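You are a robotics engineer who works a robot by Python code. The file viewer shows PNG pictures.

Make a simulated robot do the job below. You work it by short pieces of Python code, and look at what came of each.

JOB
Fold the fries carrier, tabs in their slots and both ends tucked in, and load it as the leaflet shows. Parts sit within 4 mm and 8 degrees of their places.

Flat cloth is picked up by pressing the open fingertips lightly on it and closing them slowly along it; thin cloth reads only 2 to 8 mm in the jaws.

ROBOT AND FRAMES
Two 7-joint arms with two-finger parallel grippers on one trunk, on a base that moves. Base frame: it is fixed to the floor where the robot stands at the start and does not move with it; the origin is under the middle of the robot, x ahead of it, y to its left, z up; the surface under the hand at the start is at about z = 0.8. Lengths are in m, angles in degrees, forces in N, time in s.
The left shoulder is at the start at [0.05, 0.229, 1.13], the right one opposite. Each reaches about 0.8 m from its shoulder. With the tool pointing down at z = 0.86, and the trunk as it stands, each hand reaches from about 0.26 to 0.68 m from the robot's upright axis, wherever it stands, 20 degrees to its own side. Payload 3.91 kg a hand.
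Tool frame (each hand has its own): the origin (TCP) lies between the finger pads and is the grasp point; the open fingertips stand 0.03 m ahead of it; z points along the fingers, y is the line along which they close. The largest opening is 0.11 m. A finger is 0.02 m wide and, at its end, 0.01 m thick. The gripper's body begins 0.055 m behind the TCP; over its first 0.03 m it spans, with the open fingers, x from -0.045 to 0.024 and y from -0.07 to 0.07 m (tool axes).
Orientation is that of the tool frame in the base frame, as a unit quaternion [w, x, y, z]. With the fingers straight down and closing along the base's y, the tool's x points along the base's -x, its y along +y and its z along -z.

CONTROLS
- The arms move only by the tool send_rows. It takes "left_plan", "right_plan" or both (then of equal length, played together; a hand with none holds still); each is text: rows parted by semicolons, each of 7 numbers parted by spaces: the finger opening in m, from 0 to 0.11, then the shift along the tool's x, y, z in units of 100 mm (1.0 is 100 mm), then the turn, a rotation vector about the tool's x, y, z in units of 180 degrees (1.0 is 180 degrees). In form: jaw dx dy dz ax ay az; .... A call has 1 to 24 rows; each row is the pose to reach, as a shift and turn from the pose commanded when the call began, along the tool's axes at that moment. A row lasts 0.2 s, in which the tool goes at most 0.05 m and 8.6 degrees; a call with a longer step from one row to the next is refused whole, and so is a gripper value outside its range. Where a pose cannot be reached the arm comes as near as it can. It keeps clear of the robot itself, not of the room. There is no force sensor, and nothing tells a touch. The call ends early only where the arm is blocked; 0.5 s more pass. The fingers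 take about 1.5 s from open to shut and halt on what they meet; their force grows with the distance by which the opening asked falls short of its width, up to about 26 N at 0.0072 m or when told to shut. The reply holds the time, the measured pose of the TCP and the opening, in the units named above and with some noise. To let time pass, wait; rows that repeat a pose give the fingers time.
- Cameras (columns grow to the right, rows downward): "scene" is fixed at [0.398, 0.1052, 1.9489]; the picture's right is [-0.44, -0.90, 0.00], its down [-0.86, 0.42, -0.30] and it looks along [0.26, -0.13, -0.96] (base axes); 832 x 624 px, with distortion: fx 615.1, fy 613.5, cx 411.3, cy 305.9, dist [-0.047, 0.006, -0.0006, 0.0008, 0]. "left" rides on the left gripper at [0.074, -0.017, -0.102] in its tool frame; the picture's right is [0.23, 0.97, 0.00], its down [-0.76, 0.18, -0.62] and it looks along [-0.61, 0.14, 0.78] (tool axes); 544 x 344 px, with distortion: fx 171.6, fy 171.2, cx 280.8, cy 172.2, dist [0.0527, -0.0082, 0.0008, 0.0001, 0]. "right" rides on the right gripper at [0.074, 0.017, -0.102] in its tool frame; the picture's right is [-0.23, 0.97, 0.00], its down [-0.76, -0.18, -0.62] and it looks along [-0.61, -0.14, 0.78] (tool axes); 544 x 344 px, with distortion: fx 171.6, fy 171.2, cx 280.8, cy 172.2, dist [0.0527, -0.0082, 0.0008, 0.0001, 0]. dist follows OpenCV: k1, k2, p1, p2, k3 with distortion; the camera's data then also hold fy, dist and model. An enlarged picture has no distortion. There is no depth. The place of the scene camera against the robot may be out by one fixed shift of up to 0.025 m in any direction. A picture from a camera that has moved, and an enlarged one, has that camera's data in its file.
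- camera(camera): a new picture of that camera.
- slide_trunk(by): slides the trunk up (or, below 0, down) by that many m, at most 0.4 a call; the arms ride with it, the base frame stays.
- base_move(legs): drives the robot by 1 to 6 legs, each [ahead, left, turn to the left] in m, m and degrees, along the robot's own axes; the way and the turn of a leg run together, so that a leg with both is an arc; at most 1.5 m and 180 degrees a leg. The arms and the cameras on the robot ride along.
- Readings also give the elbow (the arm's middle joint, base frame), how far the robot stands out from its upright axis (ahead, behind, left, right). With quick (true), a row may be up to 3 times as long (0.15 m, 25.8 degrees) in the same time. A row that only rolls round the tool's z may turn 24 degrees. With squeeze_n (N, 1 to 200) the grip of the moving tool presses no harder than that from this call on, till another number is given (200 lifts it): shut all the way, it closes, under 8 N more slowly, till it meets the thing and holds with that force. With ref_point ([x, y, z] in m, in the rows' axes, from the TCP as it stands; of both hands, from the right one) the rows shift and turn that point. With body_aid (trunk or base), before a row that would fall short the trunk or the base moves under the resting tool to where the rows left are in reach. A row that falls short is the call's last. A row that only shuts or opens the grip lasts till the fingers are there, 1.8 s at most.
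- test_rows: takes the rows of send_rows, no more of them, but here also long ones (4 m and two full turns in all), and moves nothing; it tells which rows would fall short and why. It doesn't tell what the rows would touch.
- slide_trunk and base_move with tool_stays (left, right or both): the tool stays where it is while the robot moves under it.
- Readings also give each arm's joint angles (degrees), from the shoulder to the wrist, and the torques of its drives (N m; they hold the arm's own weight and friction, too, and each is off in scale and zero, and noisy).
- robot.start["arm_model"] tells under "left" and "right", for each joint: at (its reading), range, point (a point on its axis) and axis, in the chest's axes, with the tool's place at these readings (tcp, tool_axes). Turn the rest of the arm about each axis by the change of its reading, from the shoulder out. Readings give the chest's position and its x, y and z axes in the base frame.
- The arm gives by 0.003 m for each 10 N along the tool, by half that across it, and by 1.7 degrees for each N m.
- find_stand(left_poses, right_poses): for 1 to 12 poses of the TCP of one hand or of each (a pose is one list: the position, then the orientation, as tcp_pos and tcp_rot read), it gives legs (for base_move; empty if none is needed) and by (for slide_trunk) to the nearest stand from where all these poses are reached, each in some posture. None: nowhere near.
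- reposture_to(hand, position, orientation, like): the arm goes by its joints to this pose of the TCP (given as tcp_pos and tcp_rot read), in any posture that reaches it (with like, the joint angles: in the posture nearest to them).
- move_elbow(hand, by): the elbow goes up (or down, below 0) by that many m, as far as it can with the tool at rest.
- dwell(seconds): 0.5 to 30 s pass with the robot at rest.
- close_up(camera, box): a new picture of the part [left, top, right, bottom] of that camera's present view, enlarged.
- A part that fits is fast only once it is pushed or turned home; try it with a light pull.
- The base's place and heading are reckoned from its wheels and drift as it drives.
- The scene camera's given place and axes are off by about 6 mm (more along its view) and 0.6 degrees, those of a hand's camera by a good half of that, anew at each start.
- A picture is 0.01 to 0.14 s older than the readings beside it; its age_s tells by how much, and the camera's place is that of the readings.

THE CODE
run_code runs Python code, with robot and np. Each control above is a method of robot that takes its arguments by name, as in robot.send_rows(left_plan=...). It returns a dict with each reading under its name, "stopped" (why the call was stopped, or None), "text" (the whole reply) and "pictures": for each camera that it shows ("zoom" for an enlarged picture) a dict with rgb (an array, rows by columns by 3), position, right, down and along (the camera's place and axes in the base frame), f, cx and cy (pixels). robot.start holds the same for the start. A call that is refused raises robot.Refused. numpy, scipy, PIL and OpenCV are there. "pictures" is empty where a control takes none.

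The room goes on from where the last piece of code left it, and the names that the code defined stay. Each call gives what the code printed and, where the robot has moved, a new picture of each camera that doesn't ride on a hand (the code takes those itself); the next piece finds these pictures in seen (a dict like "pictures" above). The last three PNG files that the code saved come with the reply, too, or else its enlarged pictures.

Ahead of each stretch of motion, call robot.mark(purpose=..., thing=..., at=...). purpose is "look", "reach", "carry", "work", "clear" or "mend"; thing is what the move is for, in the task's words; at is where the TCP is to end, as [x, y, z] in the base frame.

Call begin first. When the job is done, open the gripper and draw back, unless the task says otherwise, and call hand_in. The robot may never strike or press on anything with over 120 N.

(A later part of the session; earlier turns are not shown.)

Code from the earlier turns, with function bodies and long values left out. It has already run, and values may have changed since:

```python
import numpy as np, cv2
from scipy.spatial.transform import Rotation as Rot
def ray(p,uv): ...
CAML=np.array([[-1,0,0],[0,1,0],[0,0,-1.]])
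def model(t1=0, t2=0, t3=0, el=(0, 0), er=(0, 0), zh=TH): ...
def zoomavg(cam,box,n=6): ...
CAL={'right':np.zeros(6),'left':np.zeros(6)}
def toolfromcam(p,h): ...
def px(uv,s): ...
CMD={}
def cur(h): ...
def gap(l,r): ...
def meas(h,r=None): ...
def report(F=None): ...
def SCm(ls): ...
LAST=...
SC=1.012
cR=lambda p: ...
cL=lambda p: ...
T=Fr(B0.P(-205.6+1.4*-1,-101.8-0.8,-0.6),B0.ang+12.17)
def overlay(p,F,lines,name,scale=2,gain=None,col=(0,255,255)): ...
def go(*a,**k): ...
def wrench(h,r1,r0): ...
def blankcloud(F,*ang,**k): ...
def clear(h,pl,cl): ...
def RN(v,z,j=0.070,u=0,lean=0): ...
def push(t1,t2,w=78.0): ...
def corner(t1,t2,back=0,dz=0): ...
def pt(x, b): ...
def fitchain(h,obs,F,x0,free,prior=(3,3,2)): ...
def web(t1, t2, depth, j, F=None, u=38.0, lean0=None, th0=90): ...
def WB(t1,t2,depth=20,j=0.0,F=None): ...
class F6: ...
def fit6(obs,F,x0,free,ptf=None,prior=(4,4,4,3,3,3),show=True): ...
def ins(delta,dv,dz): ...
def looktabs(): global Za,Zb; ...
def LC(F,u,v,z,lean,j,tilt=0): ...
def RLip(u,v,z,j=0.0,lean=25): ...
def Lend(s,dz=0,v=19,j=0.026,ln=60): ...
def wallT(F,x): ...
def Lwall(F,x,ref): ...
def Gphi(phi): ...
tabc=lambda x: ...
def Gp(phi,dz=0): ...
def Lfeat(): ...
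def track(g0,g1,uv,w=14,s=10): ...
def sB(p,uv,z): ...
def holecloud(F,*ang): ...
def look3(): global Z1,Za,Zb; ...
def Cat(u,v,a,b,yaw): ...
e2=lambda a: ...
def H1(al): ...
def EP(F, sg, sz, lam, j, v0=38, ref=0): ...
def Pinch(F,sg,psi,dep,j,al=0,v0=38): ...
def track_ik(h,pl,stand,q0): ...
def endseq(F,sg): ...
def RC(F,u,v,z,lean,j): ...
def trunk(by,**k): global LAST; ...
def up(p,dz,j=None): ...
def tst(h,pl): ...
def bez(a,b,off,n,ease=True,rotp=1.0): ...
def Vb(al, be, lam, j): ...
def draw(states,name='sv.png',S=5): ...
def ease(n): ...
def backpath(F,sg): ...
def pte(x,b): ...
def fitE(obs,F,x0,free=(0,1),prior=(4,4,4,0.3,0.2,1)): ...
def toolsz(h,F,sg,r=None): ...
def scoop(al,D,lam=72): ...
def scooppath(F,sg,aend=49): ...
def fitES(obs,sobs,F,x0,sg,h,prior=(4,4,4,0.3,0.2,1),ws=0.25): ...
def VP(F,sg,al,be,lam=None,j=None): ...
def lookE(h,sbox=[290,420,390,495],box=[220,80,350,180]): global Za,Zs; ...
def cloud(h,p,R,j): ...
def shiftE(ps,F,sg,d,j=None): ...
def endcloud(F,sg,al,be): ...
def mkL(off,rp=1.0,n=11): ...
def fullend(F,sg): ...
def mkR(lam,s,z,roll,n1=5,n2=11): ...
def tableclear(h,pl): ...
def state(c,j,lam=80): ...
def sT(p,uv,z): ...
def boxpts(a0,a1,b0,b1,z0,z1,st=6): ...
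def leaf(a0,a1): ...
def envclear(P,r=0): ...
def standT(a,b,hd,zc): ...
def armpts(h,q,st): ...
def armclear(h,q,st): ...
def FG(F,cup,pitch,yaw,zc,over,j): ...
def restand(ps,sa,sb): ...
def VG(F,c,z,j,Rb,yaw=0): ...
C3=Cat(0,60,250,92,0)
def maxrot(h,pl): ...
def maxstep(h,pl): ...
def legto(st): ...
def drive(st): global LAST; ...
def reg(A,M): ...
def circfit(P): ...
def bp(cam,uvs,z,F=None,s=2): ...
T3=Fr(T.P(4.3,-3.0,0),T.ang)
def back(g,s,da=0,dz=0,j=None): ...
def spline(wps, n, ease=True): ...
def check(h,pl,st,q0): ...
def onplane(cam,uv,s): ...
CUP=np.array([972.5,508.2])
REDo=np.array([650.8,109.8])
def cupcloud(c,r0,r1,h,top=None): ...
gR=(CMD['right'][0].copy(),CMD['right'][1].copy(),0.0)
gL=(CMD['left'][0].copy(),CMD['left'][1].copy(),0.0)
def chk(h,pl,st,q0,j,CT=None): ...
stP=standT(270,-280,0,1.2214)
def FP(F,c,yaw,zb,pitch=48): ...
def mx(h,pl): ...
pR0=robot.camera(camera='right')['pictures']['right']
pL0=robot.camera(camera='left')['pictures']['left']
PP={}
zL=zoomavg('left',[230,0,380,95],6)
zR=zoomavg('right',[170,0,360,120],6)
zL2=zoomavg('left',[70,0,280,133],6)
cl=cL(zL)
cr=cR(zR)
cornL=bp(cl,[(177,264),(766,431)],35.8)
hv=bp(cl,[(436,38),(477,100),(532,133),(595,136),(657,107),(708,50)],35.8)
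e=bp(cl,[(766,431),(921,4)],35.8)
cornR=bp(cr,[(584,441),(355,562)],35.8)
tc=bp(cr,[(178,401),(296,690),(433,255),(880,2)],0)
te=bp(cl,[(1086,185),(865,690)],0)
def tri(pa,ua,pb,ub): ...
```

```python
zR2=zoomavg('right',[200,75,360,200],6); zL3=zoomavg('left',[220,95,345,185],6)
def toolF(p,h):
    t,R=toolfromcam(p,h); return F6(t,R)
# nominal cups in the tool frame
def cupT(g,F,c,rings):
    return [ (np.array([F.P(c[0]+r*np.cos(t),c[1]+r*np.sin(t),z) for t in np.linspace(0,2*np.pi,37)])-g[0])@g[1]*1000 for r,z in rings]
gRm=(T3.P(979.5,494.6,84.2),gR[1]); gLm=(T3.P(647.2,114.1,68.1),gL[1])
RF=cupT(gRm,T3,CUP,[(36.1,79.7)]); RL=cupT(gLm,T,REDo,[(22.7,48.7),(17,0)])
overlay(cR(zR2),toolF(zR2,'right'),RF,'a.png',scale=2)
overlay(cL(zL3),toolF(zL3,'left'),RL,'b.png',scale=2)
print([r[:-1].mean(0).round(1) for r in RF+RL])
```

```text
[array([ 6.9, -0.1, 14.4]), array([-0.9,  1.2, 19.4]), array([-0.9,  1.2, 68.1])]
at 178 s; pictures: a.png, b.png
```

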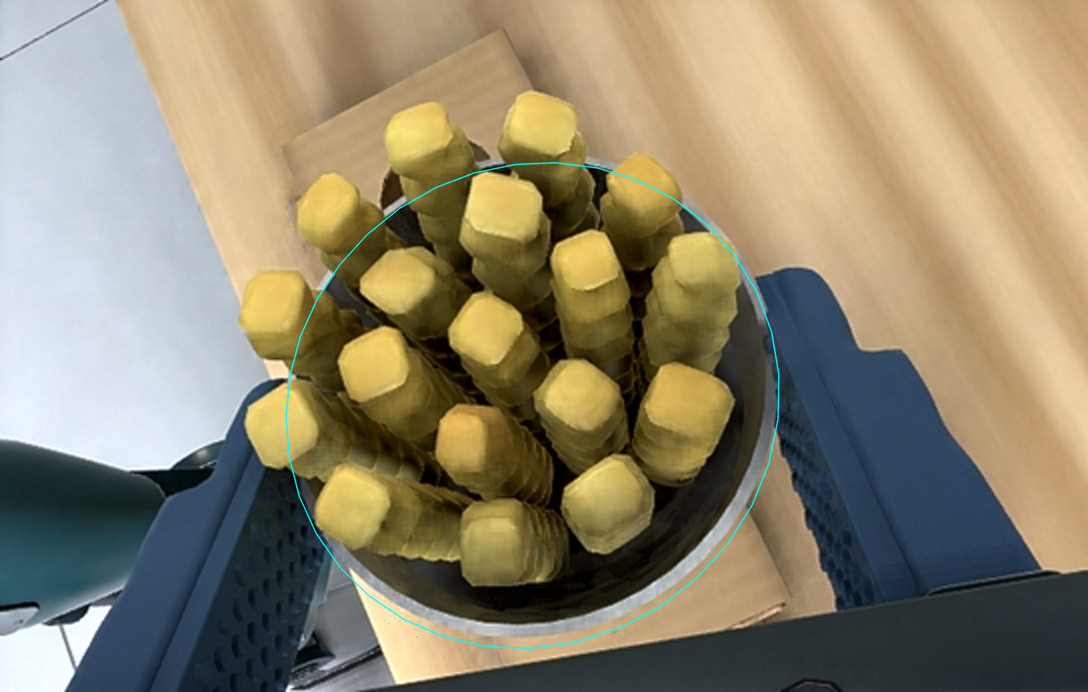

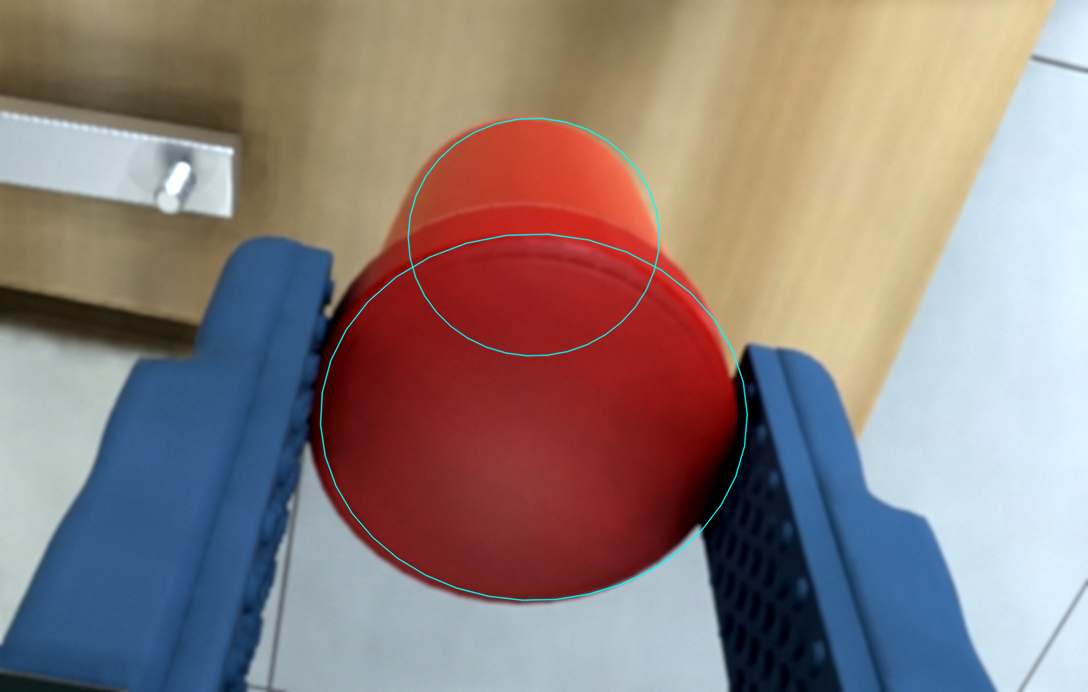

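```python
c2=cR(zR2)
for z in (35.8,31.8):
    pts=bp(c2,[(503,29),(281,147),(788,603),(758,512),(640,636)],z); print(z,pts.round(1).tolist(),np.linalg.norm(pts[0]-pts[2]),np.linalg.norm(pts[0]-pts[1]))
rim=bp(c2,[(400,601),(460,628),(540,636),(620,622),(700,572),(750,503),(775,420),(750,275),(700,212),(605,160),(495,160)],79.7+134.8); print(circfit(rim), T.inv(meas('right')[0]))
zR4=zoomavg('right',[270,150,350,200],6); overlay(cR(zR4),C3,[],'a.png',scale=2)
```

```text
35.8 [[134.4, 130.5, 35.8], [135.8, 38.7, 35.8], [363.3, 131.9, 35.8], [333.2, 136.0, 35.8], [353.8, 85.4, 35.8]] 228.8463194606973 91.82062749112214
31.8 [[131.3, 130.9, 31.8], [132.7, 37.9, 31.8], [363.1, 132.3, 31.8], [332.7, 136.5, 31.8], [353.6, 85.2, 31.8]] 231.82054518294126 93.01398411909962
(array([328.1317,  92.8313]), np.float64(35.36495571023294), np.float64(0.5478985377829275)) [342.641   87.4563 219.    ]
at 178 s; pictures: a.png
```

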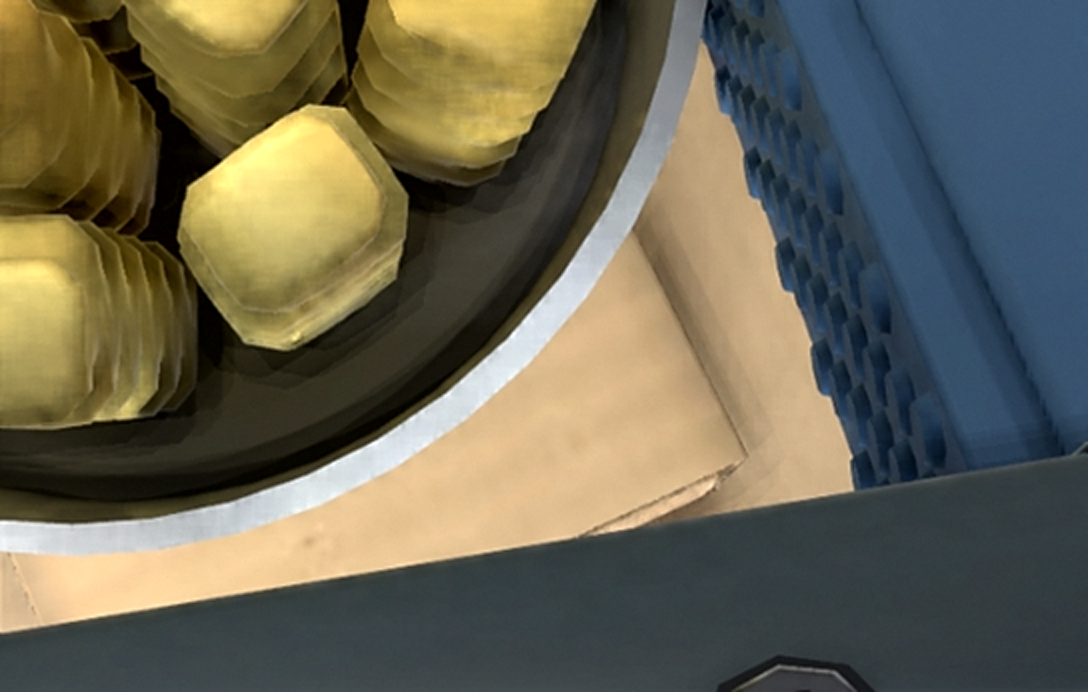

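```python
def meanT(h,n=8):
    ts=[toolfromcam(robot.camera(camera=h)['pictures'][h],h) for _ in range(n)]
    return np.mean([t[0] for t in ts],0),Rot.from_matrix([t[1] for t in ts]).mean().as_matrix()
for h in ('left','right'):
    p,R=meanT(h); print(h,T.inv(p).round(1),T.inv(CMD[h][0]).round(1),np.degrees(Rot.from_matrix(R@CMD[h][1].T).as_rotvec())@T.M)
    CMD[h]=(np.array([p[0],p[1],CMD[h][0][2]]),CMD[h][1])
pRm,RRm=meanT('right')
c=cur('right'); dxy=T.M@np.array([-78.4,-7.1,0])/1000
zc=T.inv(pRm)[2]; print(zc)
seatF=(c[0]+dxy+np.array([0,0,(85.8-1.0-zc)/1000]),c[1],0.0)
plR=spline([c,(c[0]+dxy*0.72+np.array([0,0,-0.040]),c[1],0.0),up(seatF,62),up(seatF,46)],8)[:-1]+[up(seatF,d) for d in (46,36,26,17,9,4,1.5,0)]
print([T.inv(p[0]).round(1).tolist() for p in plR])
print(tst('right',plR)); go(right=plR,test=True)
```

```text
left [ 70.7  85.4 166.9] [ 70.3  89.7 166.8] [ 0.3268 -0.2222  0.0273]
right [343.2  88.  217.3] [341.1  90.8 220. ] [ 0.1831 -0.1252 -0.0544]
217.29548052037583
[[334.5, 87.2, 215.9], [320.7, 85.9, 207.9], [305.7, 84.6, 197.2], [292.1, 83.4, 185.4], [278.9, 82.2, 172.4], [266.8, 81.1, 157.3], [264.8, 80.9, 143.0], [264.8, 80.9, 133.5], [264.8, 80.9, 123.5], [264.8, 80.9, 113.5], [264.8, 80.9, 104.5], [264.8, 80.9, 96.5], [264.8, 80.9, 91.5], [264.8, 80.9, 89.0], [264.8, 80.9, 87.5]]
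every row is in reach
rows 15 hand gap 0.088 6
every row is in reach
at 178 s; pictures: scene
```

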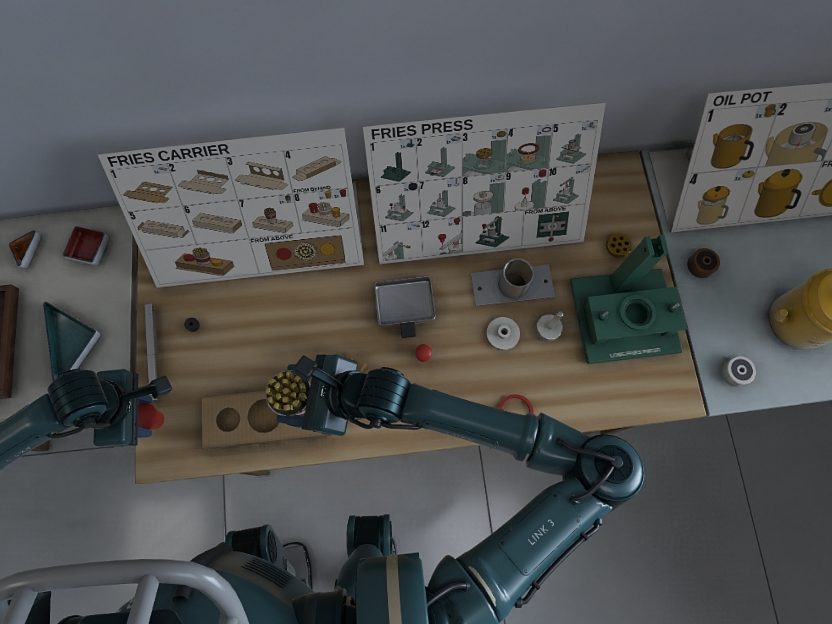

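```python
z0=T3.inv(toolfromcam(pR0,'right')[0])[2]; print('camera-derived z at grasp',z0)
zt=0.5*(z0+84.2)+1.6-1.0
seatF=(c[0]+dxy+np.array([0,0,(zt-zc)/1000]),c[1],0.0)
plR=spline([c,(c[0]+dxy*0.72+np.array([0,0,-0.040]),c[1],0.0),up(seatF,64),up(seatF,48)],7)[:-1]+[up(seatF,d) for d in (48,37,26,16,8,3,0)]
robot.mark(purpose="carry",thing="fries cup into the middle hole",at=[float(v) for v in seatF[0]])
rA=LAST
r=go(right=plR,quiet=True); print(r['t']); report(T); print(r['right_joint torques'],rA['right_joint torques'])
zR5=zoomavg('right',[200,75,360,200],6); overlay(cR(zR5),toolF(zR5,'right'),RF,'a.png',scale=2)
print(T.inv(meanT('right')[0]))
p=robot.close_up(camera='scene',box=[180,350,380,470])['pictures']['zoom']; overlay(p,T,[],'b.png',scale=1)
p=robot.camera(camera='left')['pictures']['left']; overlay(p,T,[],'c.png',scale=2)
```

```text
camera-derived z at grasp 85.23502655519654
180.7
left tcp [ 71.9  86.8 168. ] err [1.2 1.4 1.2] rot [ 0.35 -0.1   0.13] open 0.0446 q [56.8, 48.9, -64.2, 122.1, -108.6, 100.5, -23.6]
right tcp [264.4  80.7  87.1] err [-0.4 -0.1 -0.9] rot [0.15 0.17 0.  ] open 0.0696 q [48.3, 42.7, -84.1, 116.4, -126.9, 35.3, -0.9]
[10.97, 0.28, 7.32, 3.03, 0.14, -0.67, -0.08] [11.08, 1.56, 8.1, 1.28, 0.11, -0.77, -0.02]
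[266.3067  79.9183  87.3128]
at 181 s; pictures: scene, a.png, b.png, c.png
```

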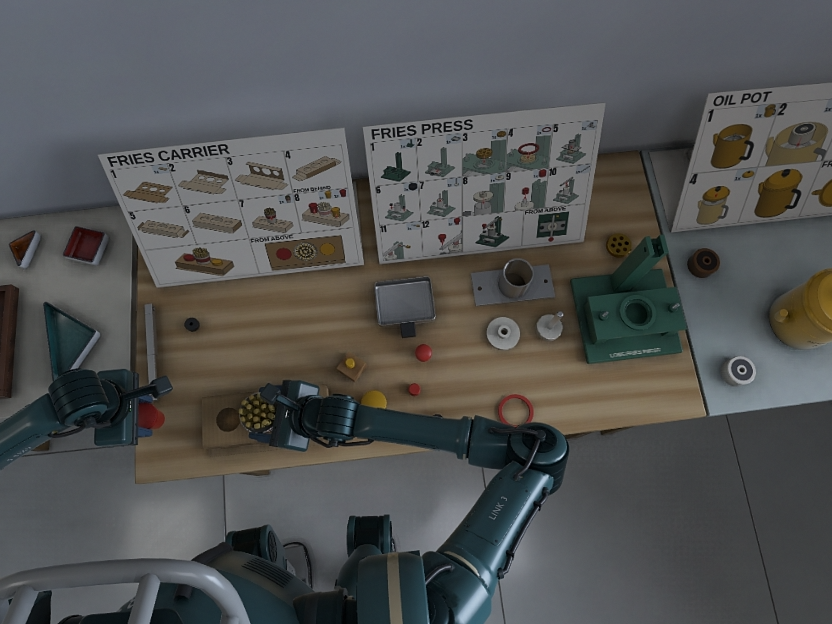

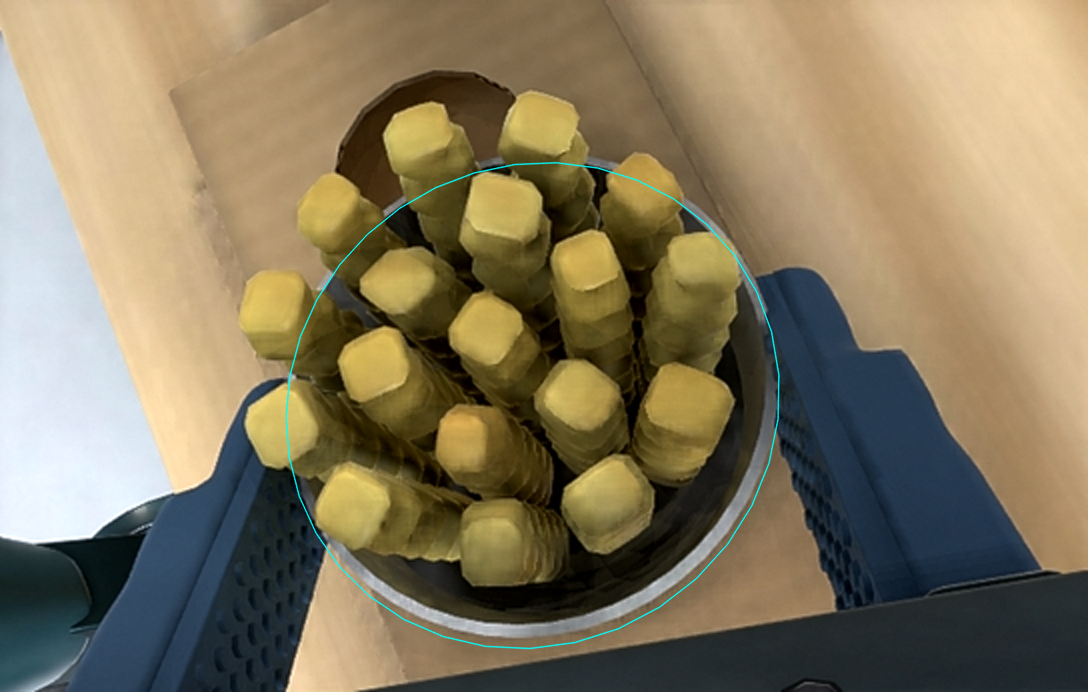

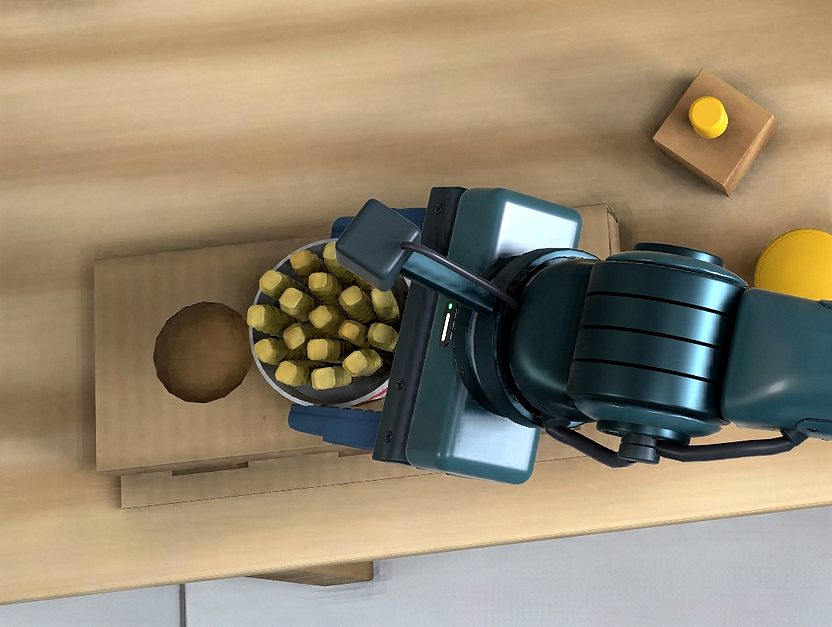

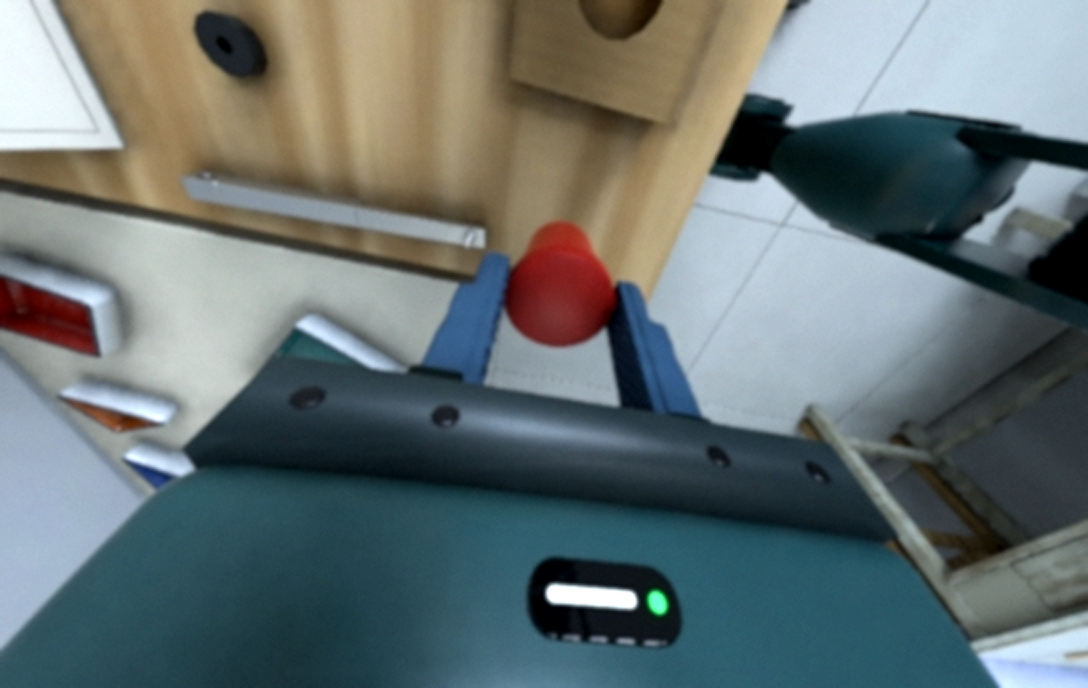

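```python
c5=cR(zR5)
ztcp=T.inv(toolfromcam(zR5,'right')[0]); print(ztcp)
pts=bp(c5,[(170,92),(330,2),(607,2),(715,200),(405,675),(235,260)],35.8); print(pts.round(1))
hv=bp(c5,[(337,165),(340,142),(362,108),(395,85),(437,71),(476,72),(512,92)],35.8); print(circfit(hv))
for zr in (ztcp[2]-4.5,ztcp[2]-6.5):
    rim=bp(c5,[(400,601),(460,628),(540,636),(620,622),(700,572),(750,503),(775,420),(750,275),(700,212),(605,160),(495,160)],zr); print(zr,circfit(rim))
```

```text
[266.3067  79.9183  87.3128]
[[134.8  37.2  35.8]
 [133.4  77.8  35.8]
 [164.5 130.2  35.8]
 [214.6 131.2  35.8]
 [274.8  39.1  35.8]
 [179.2  37.3  35.8]]
(array([180.9611,  84.023 ]), np.float64(22.14789891992575), np.float64(0.39607463706735047))
82.81275718112641 (array([250.5189,  84.6328]), np.float64(35.8807550453555), np.float64(0.57275677092953))
80.81275718112641 (array([249.7661,  84.538 ]), np.float64(36.43004329362748), np.float64(0.5815249410258119))
at 181 s; pictures: none, as the robot has not moved
```

```python
c=cur('right'); s2=(c[0]+T.M@np.array([-1.8,0.6,-2.6])/1000,c[1],0.0)
rA=LAST
robot.mark(purpose="carry",thing="fries cup into the middle hole",at=[float(v) for v in s2[0]])
r=go(right=[(c[0]+T.M@np.array([-1.6,0.5,-0.8])/1000,c[1],0.0),s2],quiet=True); print(r['t']); report(T); wrench('right',r,rA)
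zR6=zoomavg('right',[200,75,360,200],6); overlay(cR(zR6),toolF(zR6,'right'),RF,'a.png',scale=2)
```

```text
181.3
left tcp [ 72.1  86.5 168.3] err [1.4 1.1 1.5] rot [ 0.35 -0.1   0.13] open 0.0446 q [56.7, 48.9, -64.2, 122.1, -108.6, 100.4, -23.6]
right tcp [262.4  81.5  86.9] err [-0.6  0.1  1.5] rot [ 0.21  0.46 -0.04] open 0.0697 q [48.4, 42.4, -84.1, 115.9, -126.3, 34.9, -1.3]
right dtorque [-0.7   0.61 -1.95 -2.05 -0.19  0.51 -0.11] F [ 0.6 -4.2  6.5] M [ 0.453 -0.095 -1.125]
at 181 s; pictures: scene, a.png
```

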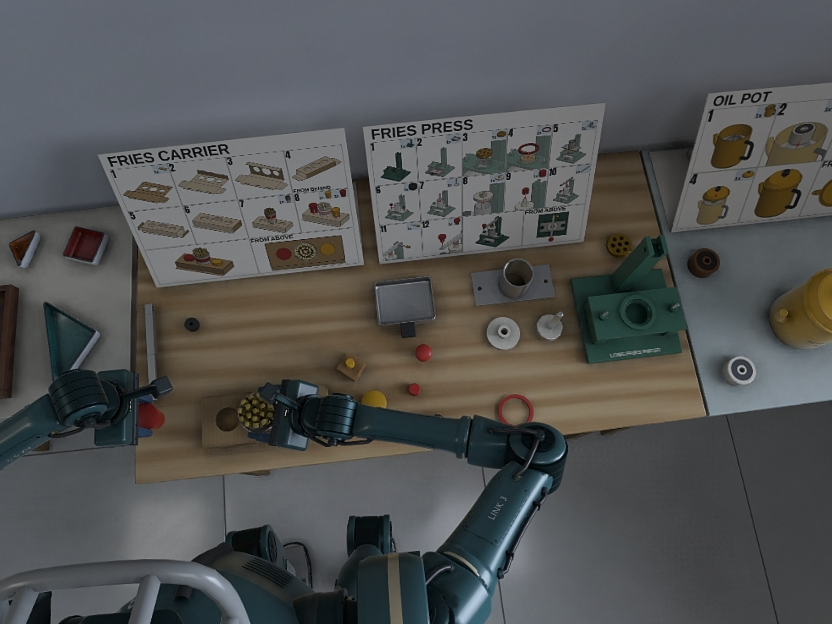

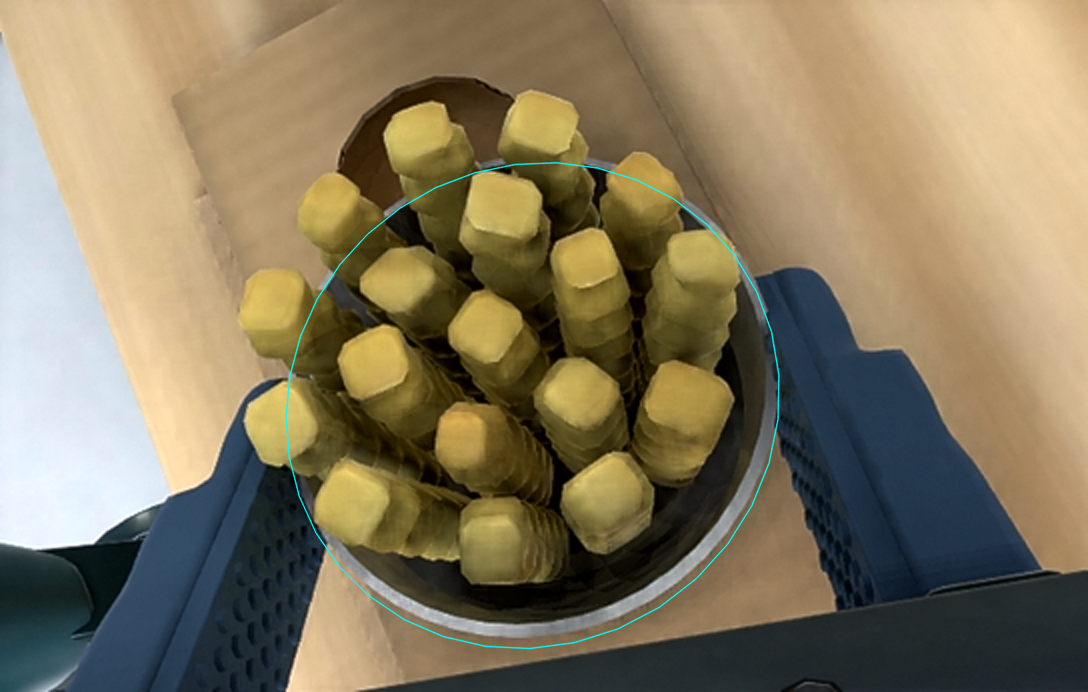

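```python
c=cur('right')
robot.mark(purpose="clear",thing="fries cup",at=[float(v) for v in c[0]])
r=go(right=[(c[0],c[1],0.095)],quiet=True); print(r['t']); report(T)
zR7=zoomavg('right',[200,60,370,200],6); overlay(cR(zR7),T,[],'a.png',scale=2)
YEL=(451.0,90.7)
c=cur('right')
preY=VG(T,YEL,78,0.074,CAML,-5)
def bk(g,s,dz=0,j=None): return (g[0]-g[1][:,2]*s/1000+np.array([0,0,dz/1000]),g[1],g[2] if j is None else j)
mid=FG(T,(385,80),22,81,125,8,0.09)
plR=spline([c,bk(c,45,4),mid,preY],14)
js=[0.095]*6+list(np.linspace(0.095,0.074,6)[1:])+[0.074]*3
plR=[(p[0],p[1],j) for p,j in zip(plR,js)]
tL=T.inv(toolfromcam(zL,'left')[0]); print('L tcp at picture',tL)
cl_=cur('left'); dL=np.array([179.4+0.9,84.0,0])-np.array([tL[0],tL[1],0]); print(dL)
preL=(cl_[0]+T.M@(dL+[0,0,-48])/1000,cl_[1],0.0)
plL=[cl_]*4+spline([cl_,(cl_[0]+T.M@(dL*0.6+[0,0,-14])/1000,cl_[1],0.0),preL],10)
print(tst('right',plR)); print(tst('left',plL))
FR=np.array([T.P(*p) for p in cupcloud((248.3,85.3),24,36.1,81.3,112)])
FRd=np.vstack([FR]+[[T.P(248.3+r*np.cos(t),85.3+r*np.sin(t),112) for t in np.linspace(0,6.28,24)] for r in (12,24)])
YC=np.array([T.P(*p) for p in cupcloud(YEL,17,22.7,48.7)]+[T.P(*p) for p in cupcloud((417,158),8,8,59)])
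print('R-fries',clear('right',plR,FRd)); print('R-yellow/pin',clear('right',plR,YC))
print('L-fries',clear('left',[(p[0],p[1],0.045) for p in plL],FRd))
print([round(gap(a,b),3) for a,b in zip(plL,plR)]); print(mx('right',plR),mx('left',plL))
print([T.inv(p[0]).round().tolist() for p in plR])
```

```text
182.0
left tcp [ 71.9  86.8 168. ] err [1.2 1.4 1.2] rot [ 0.35 -0.1   0.13] open 0.0446 q [56.8, 48.9, -64.2, 122.2, -108.6, 100.5, -23.5]
right tcp [263.3  82.1  81.9] err [ 0.3  0.7 -3.5] rot [-0.06 -0.13  0.11] open 0.0947 q [48.3, 42.1, -84.3, 115.6, -126.7, 35.3, -1.2]
L tcp at picture [ 70.7067  85.3989 166.9133]
[109.5933  -1.3989   0.    ]
every row is in reach
every row is in reach
R-fries [ 10.  11.  16.  24.  37.  53.  68.  84.  97. 111. 125. 129. 116. 108.]
R-yellow/pin [78. 81. 81. 85. 89. 77. 68. 62. 58. 54. 50. 41. 34. 32.]
L-fries [134. 134. 134. 134. 127. 115. 100.  87.  73.  61.  49.  38.  30.  25.]
[np.float64(0.097), np.float64(0.109), np.float64(0.125), np.float64(0.136), np.float64(0.136), np.float64(0.128), np.float64(0.117), np.float64(0.106), np.float64(0.097), np.float64(0.089), np.float64(0.08), np.float64(0.072), np.float64(0.066), np.float64(0.061)]
(np.float64(0.021774686510873664), np.float64(6.042677742189807)) (np.float64(0.014419785673146269), np.float64(4.681494482224148e-16))
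[[271.0, 79.0, 96.0], [285.0, 75.0, 112.0], [302.0, 73.0, 123.0], [319.0, 72.0, 130.0], [337.0, 73.0, 136.0], [354.0, 74.0, 140.0], [371.0, 76.0, 144.0], [387.0, 78.0, 145.0], [401.0, 80.0, 145.0], [414.0, 82.0, 141.0], [426.0, 84.0, 134.0], [437.0, 87.0, 124.0], [446.0, 89.0, 114.0], [451.0, 91.0, 108.0]]
at 182 s; pictures: scene, a.png
```

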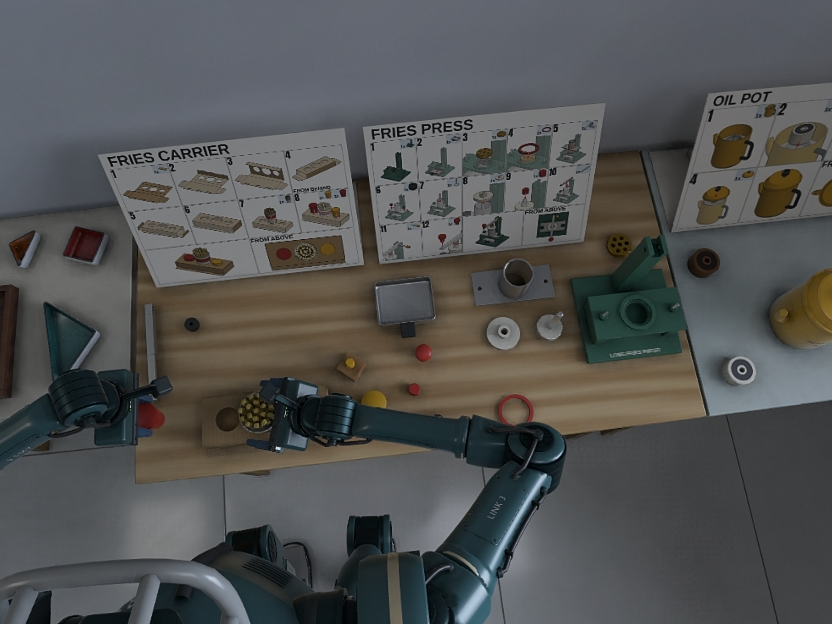

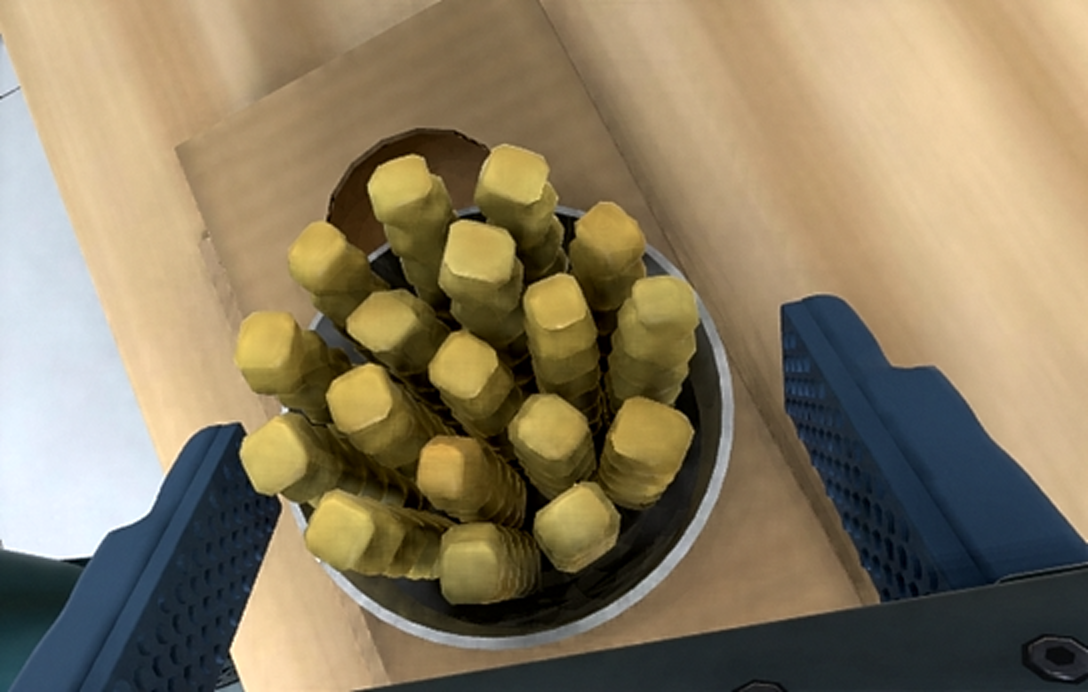

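```python
CMD['right']=(CMD['right'][0]+np.array([0,0,-0.003]),CMD['right'][1])
c=cur('right')
plR=spline([c,bk(c,45,4),FG(T,(385,80),22,81,118,8,0.09),preY],14); plR=[(p[0],p[1],j) for p,j in zip(plR,js)]
print(clear('right',plR,FRd).min(),clear('right',plR,YC).min())
robot.mark(purpose="carry",thing="red cup to the left hole (right hand reaches for the yellow cup)",at=[float(v) for v in preL[0]])
r=go(left=plL,right=plR,quiet=True); print(r['t']); report(T)
zL4=zoomavg('left',[190,20,390,190],6); overlay(cL(zL4),T,[],'a.png',scale=2)
zR8=zoomavg('right',[190,20,390,190],6); overlay(cR(zR8),T,[],'b.png',scale=2)
p=robot.camera(camera='right')['pictures']['right']; overlay(p,T,[],'c.png',scale=2)
```

```text
10.0 32.0
185.2
left tcp [182.6  85.5 120.2] err [2.3 1.5 1.4] rot [ 0.35 -0.1   0.13] open 0.0446 q [58.1, 29.5, -75.5, 113.0, -116.6, 98.1, -12.1]
right tcp [451.1  91.4 109.2] err [0.1 0.7 1.2] rot [0.39 0.13 0.01] open 0.0735 q [70.9, 52.1, -91.6, 118.8, -108.7, 81.1, -15.9]
at 185 s; pictures: scene, a.png, b.png, c.png
```

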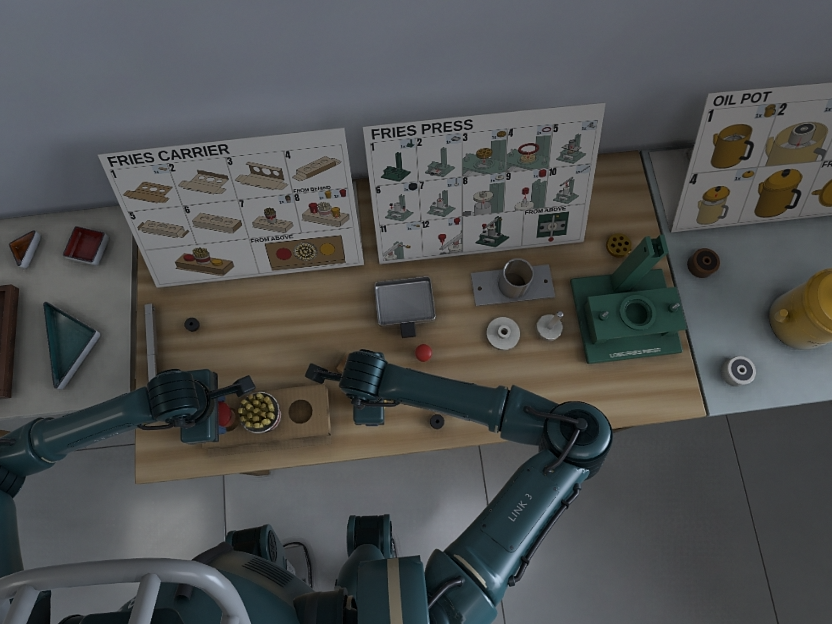

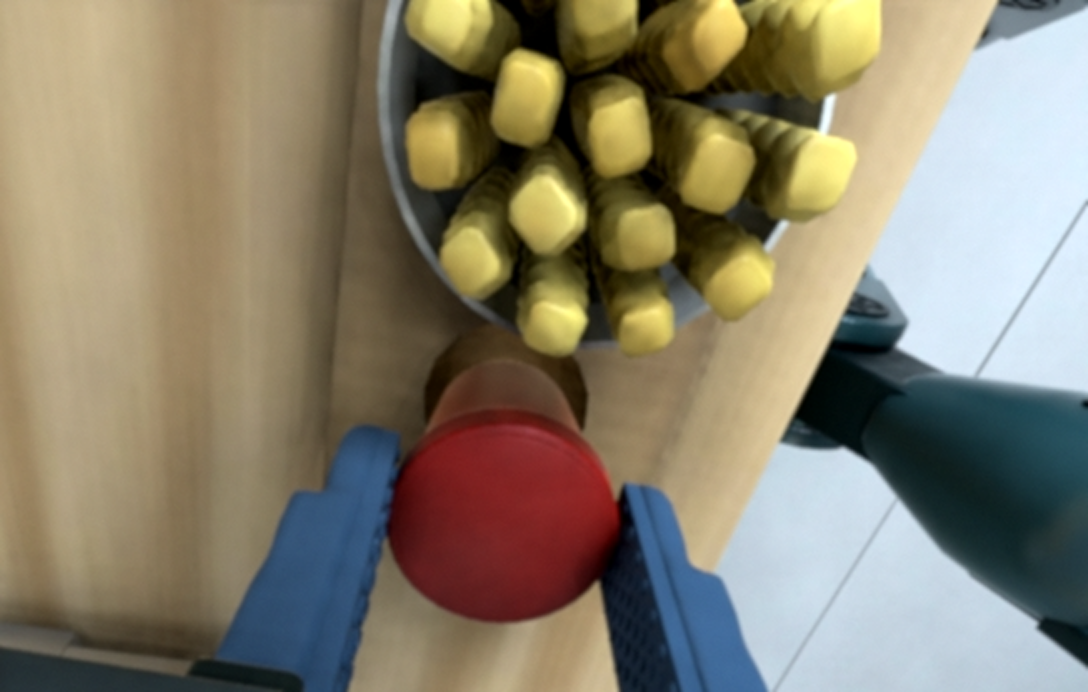

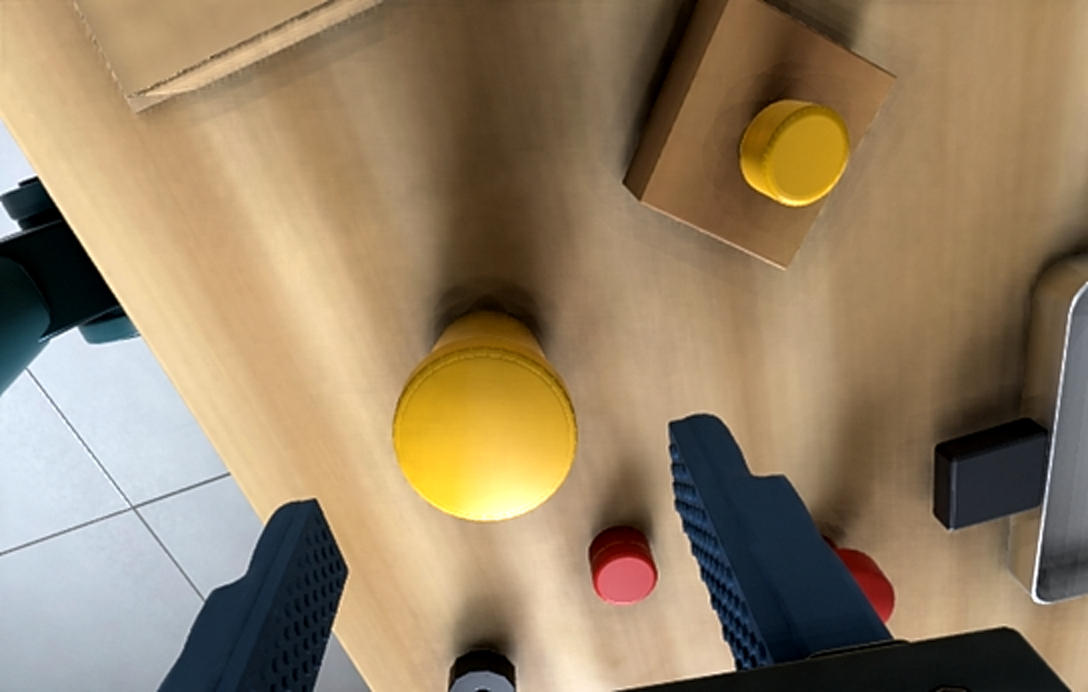

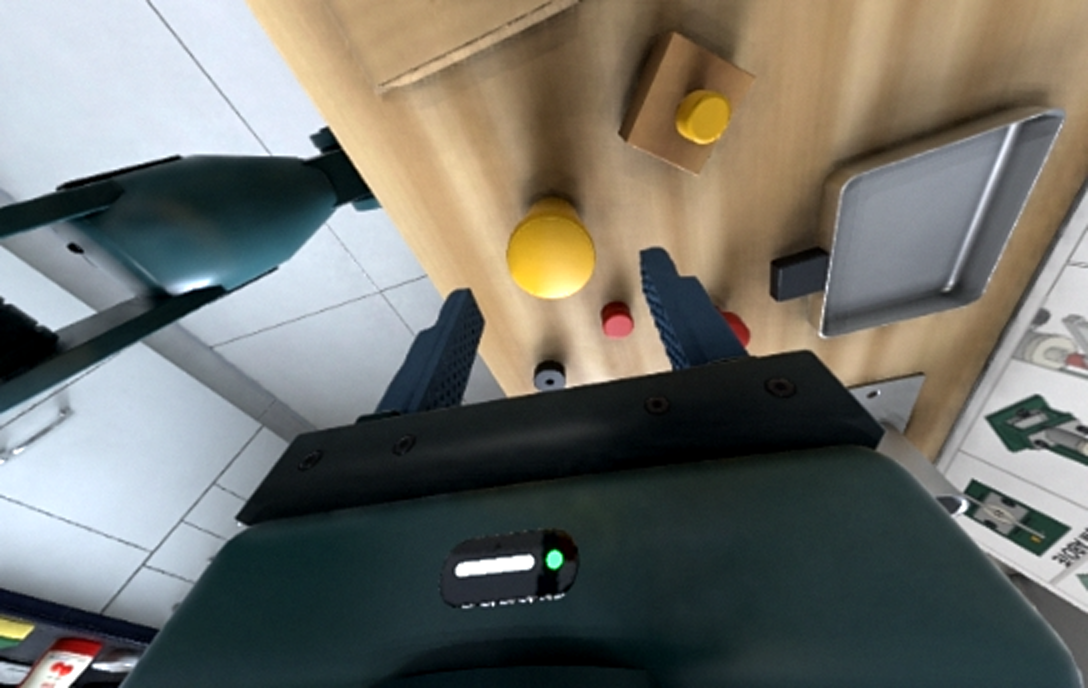

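```python
c8=cR(zR8); tR=T.inv(toolfromcam(zR8,'right')[0]); print('R tcp',tR)
lid=[(394,432),(403,472),(440,508),(488,520),(535,507),(568,470),(577,432),(563,390),(530,361),(487,349),(442,362),(408,392)]
for z in (48.7,46): print(z,circfit(bp(c8,lid,z)))
print(circfit(bp(c8,[(447,329),(465,315),(488,310),(512,316),(530,331)],0)))
c4=cL(zL4); tL=T.inv(toolfromcam(zL4,'left')[0]); print('L tcp',tL)
hv=bp(c4,[(425,420),(425,390),(437,360),(460,337),(490,325),(577,362),(587,392),(585,425)],35.8); print(circfit(hv))
print('far edge',bp(c4,[(362,20),(345,220),(330,420)],35.8).round(1),'near',bp(c4,[(720,335),(660,485)],35.8).round(1))
print('fries rim',circfit(bp(c4,[(388,5),(378,80),(385,170),(410,235),(455,295),(510,330),(600,347),(690,320),(790,222),(835,110)],81.3)))
zE=zoomavg('right',[175,0,305,60],6); overlay(cR(zE),T,[],'a.png',scale=2)
zH=zoomavg('left',[245,80,315,135],6); overlay(cL(zH),T,[],'b.png',scale=2)
```

```text
R tcp [451.2424  90.8705 109.3897]
48.7 (array([450.196 ,  88.1477]), np.float64(22.52337364072111), np.float64(0.48409820447720975))
46 (array([451.3359,  87.6955]), np.float64(22.886846036445505), np.float64(0.49191037049131836))
(array([448.0226,  88.7184]), np.float64(15.969270293343323), np.float64(0.0004233855662878483))
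L tcp [181.4913  85.2118 120.4085]
(array([178.9358,  84.8034]), np.float64(22.19262950304596), np.float64(0.16695990997095578))
far edge [[250.4 132.1  35.8]
 [213.9 131.7  35.8]
 [164.2 130.7  35.8]] near [[210.9  36.9  35.8]
 [167.6  36.   35.8]]
fries rim (array([248.3542,  85.151 ]), np.float64(36.69598296487001), np.float64(0.32275627255286565))
at 185 s; pictures: a.png, b.png
```

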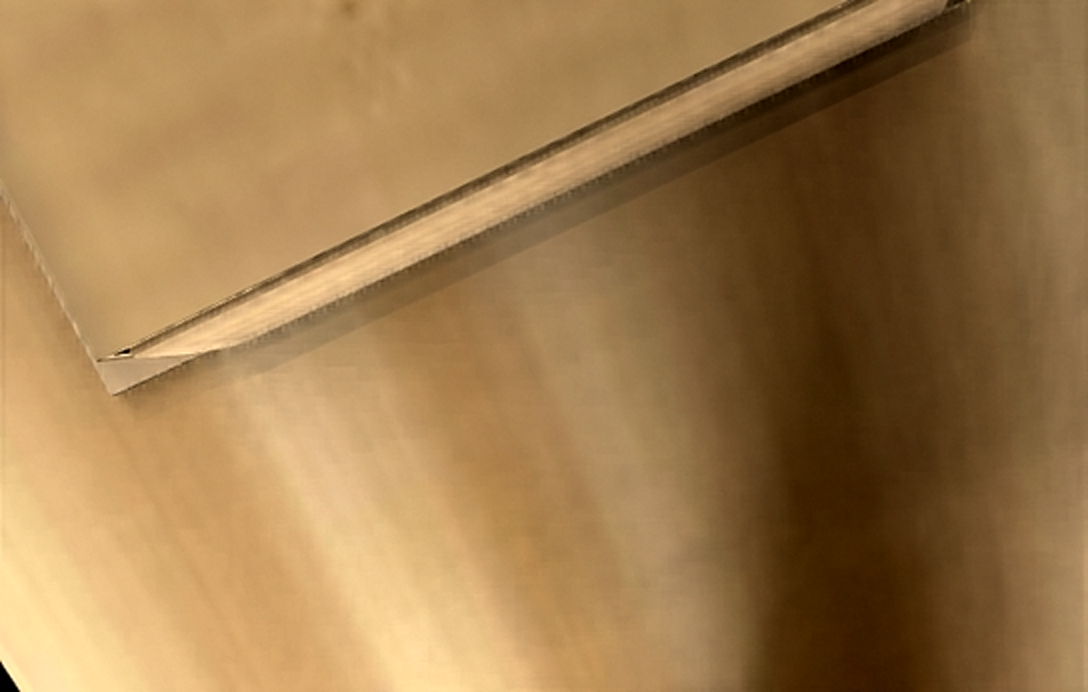

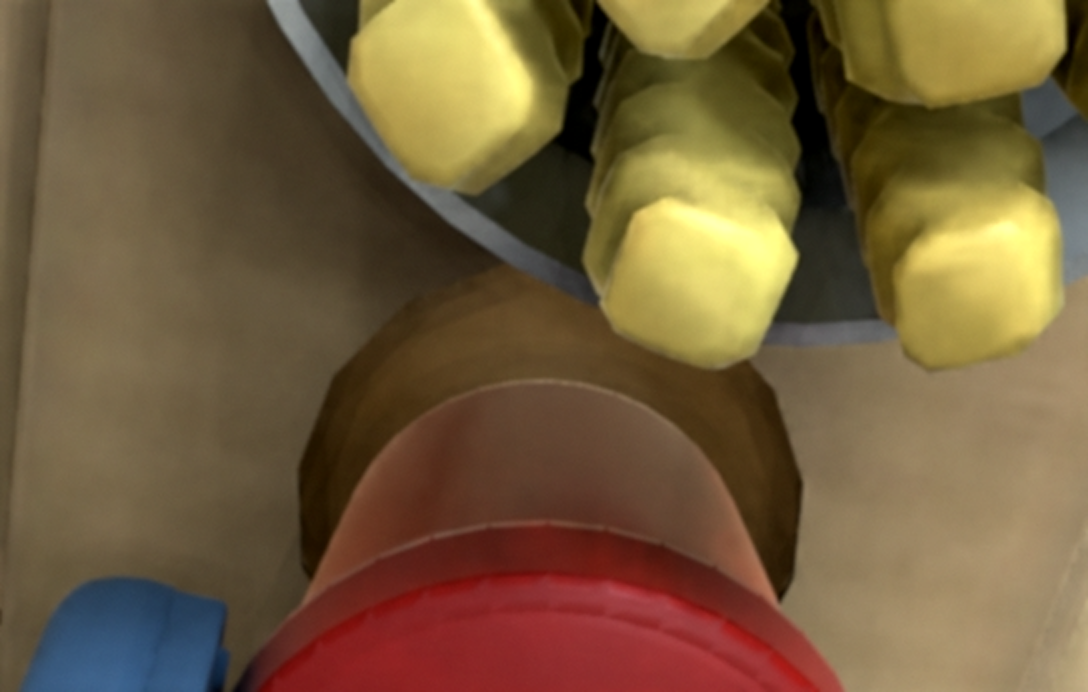

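```python
print(T3.inv(toolfromcam(pL0,'left')[0]))
cl_=cur('left'); cr_=cur('right')
seatL=(cl_[0]+T.M@np.array([-1.7,-0.4,-52.0])/1000,cl_[1],0.0)
gY=(cr_[0]+T.M@np.array([-0.8,-2.8,-40.8])/1000,cr_[1],cr_[2])
plL=[up(seatL,d) for d in (47,37,26,16,8,3,0)]
plR=[up(gY,d) for d in (37,29,20,12,6,2,0)]
go(left=plL,right=plR,test=True); print('L-fries',clear('left',[(p[0],p[1],0.045) for p in plL],FRd))
robot.mark(purpose="carry",thing="red cup into the left hole (right hand reaches for the yellow cup)",at=[float(v) for v in seatL[0]])
rA=LAST
r=go(left=plL,right=plR,quiet=True); print(r['t']); report(T); wrench('left',r,rA)
zL5=zoomavg('left',[190,20,390,190],6); overlay(cL(zL5),T,[],'a.png',scale=2)
zR9=zoomavg('right',[190,20,390,190],6); overlay(cR(zR9),T,[],'b.png',scale=2)
p=robot.close_up(camera='scene',box=[180,350,380,470])['pictures']['zoom']; overlay(p,T,[],'c.png',scale=1)
```

```text
[646.61   113.523   67.5829]
rows 7 hand gap 0.062 0
every row is in reach
L-fries [27. 27. 27. 22. 14. 10.  8.]
187.0
left tcp [178.4  86.3  69.5] err [-0.2  2.7  2.7] rot [ 0.19 -0.13  0.13] open 0.0446 q [54.1, 29.7, -79.0, 109.1, -121.8, 92.3, -14.5]
right tcp [450.2  88.6  69.2] err [0.  0.7 2. ] rot [0.3  0.2  0.01] open 0.0735 q [68.0, 50.5, -95.4, 115.8, -113.1, 76.2, -15.5]
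left dtorque [-1.15  0.17 -1.02 -0.51  0.04 -0.13 -0.01] F [-0.3 -0.   3.8] M [-0.017  0.039  0.034]
at 187 s; pictures: scene, a.png, b.png, c.png
```

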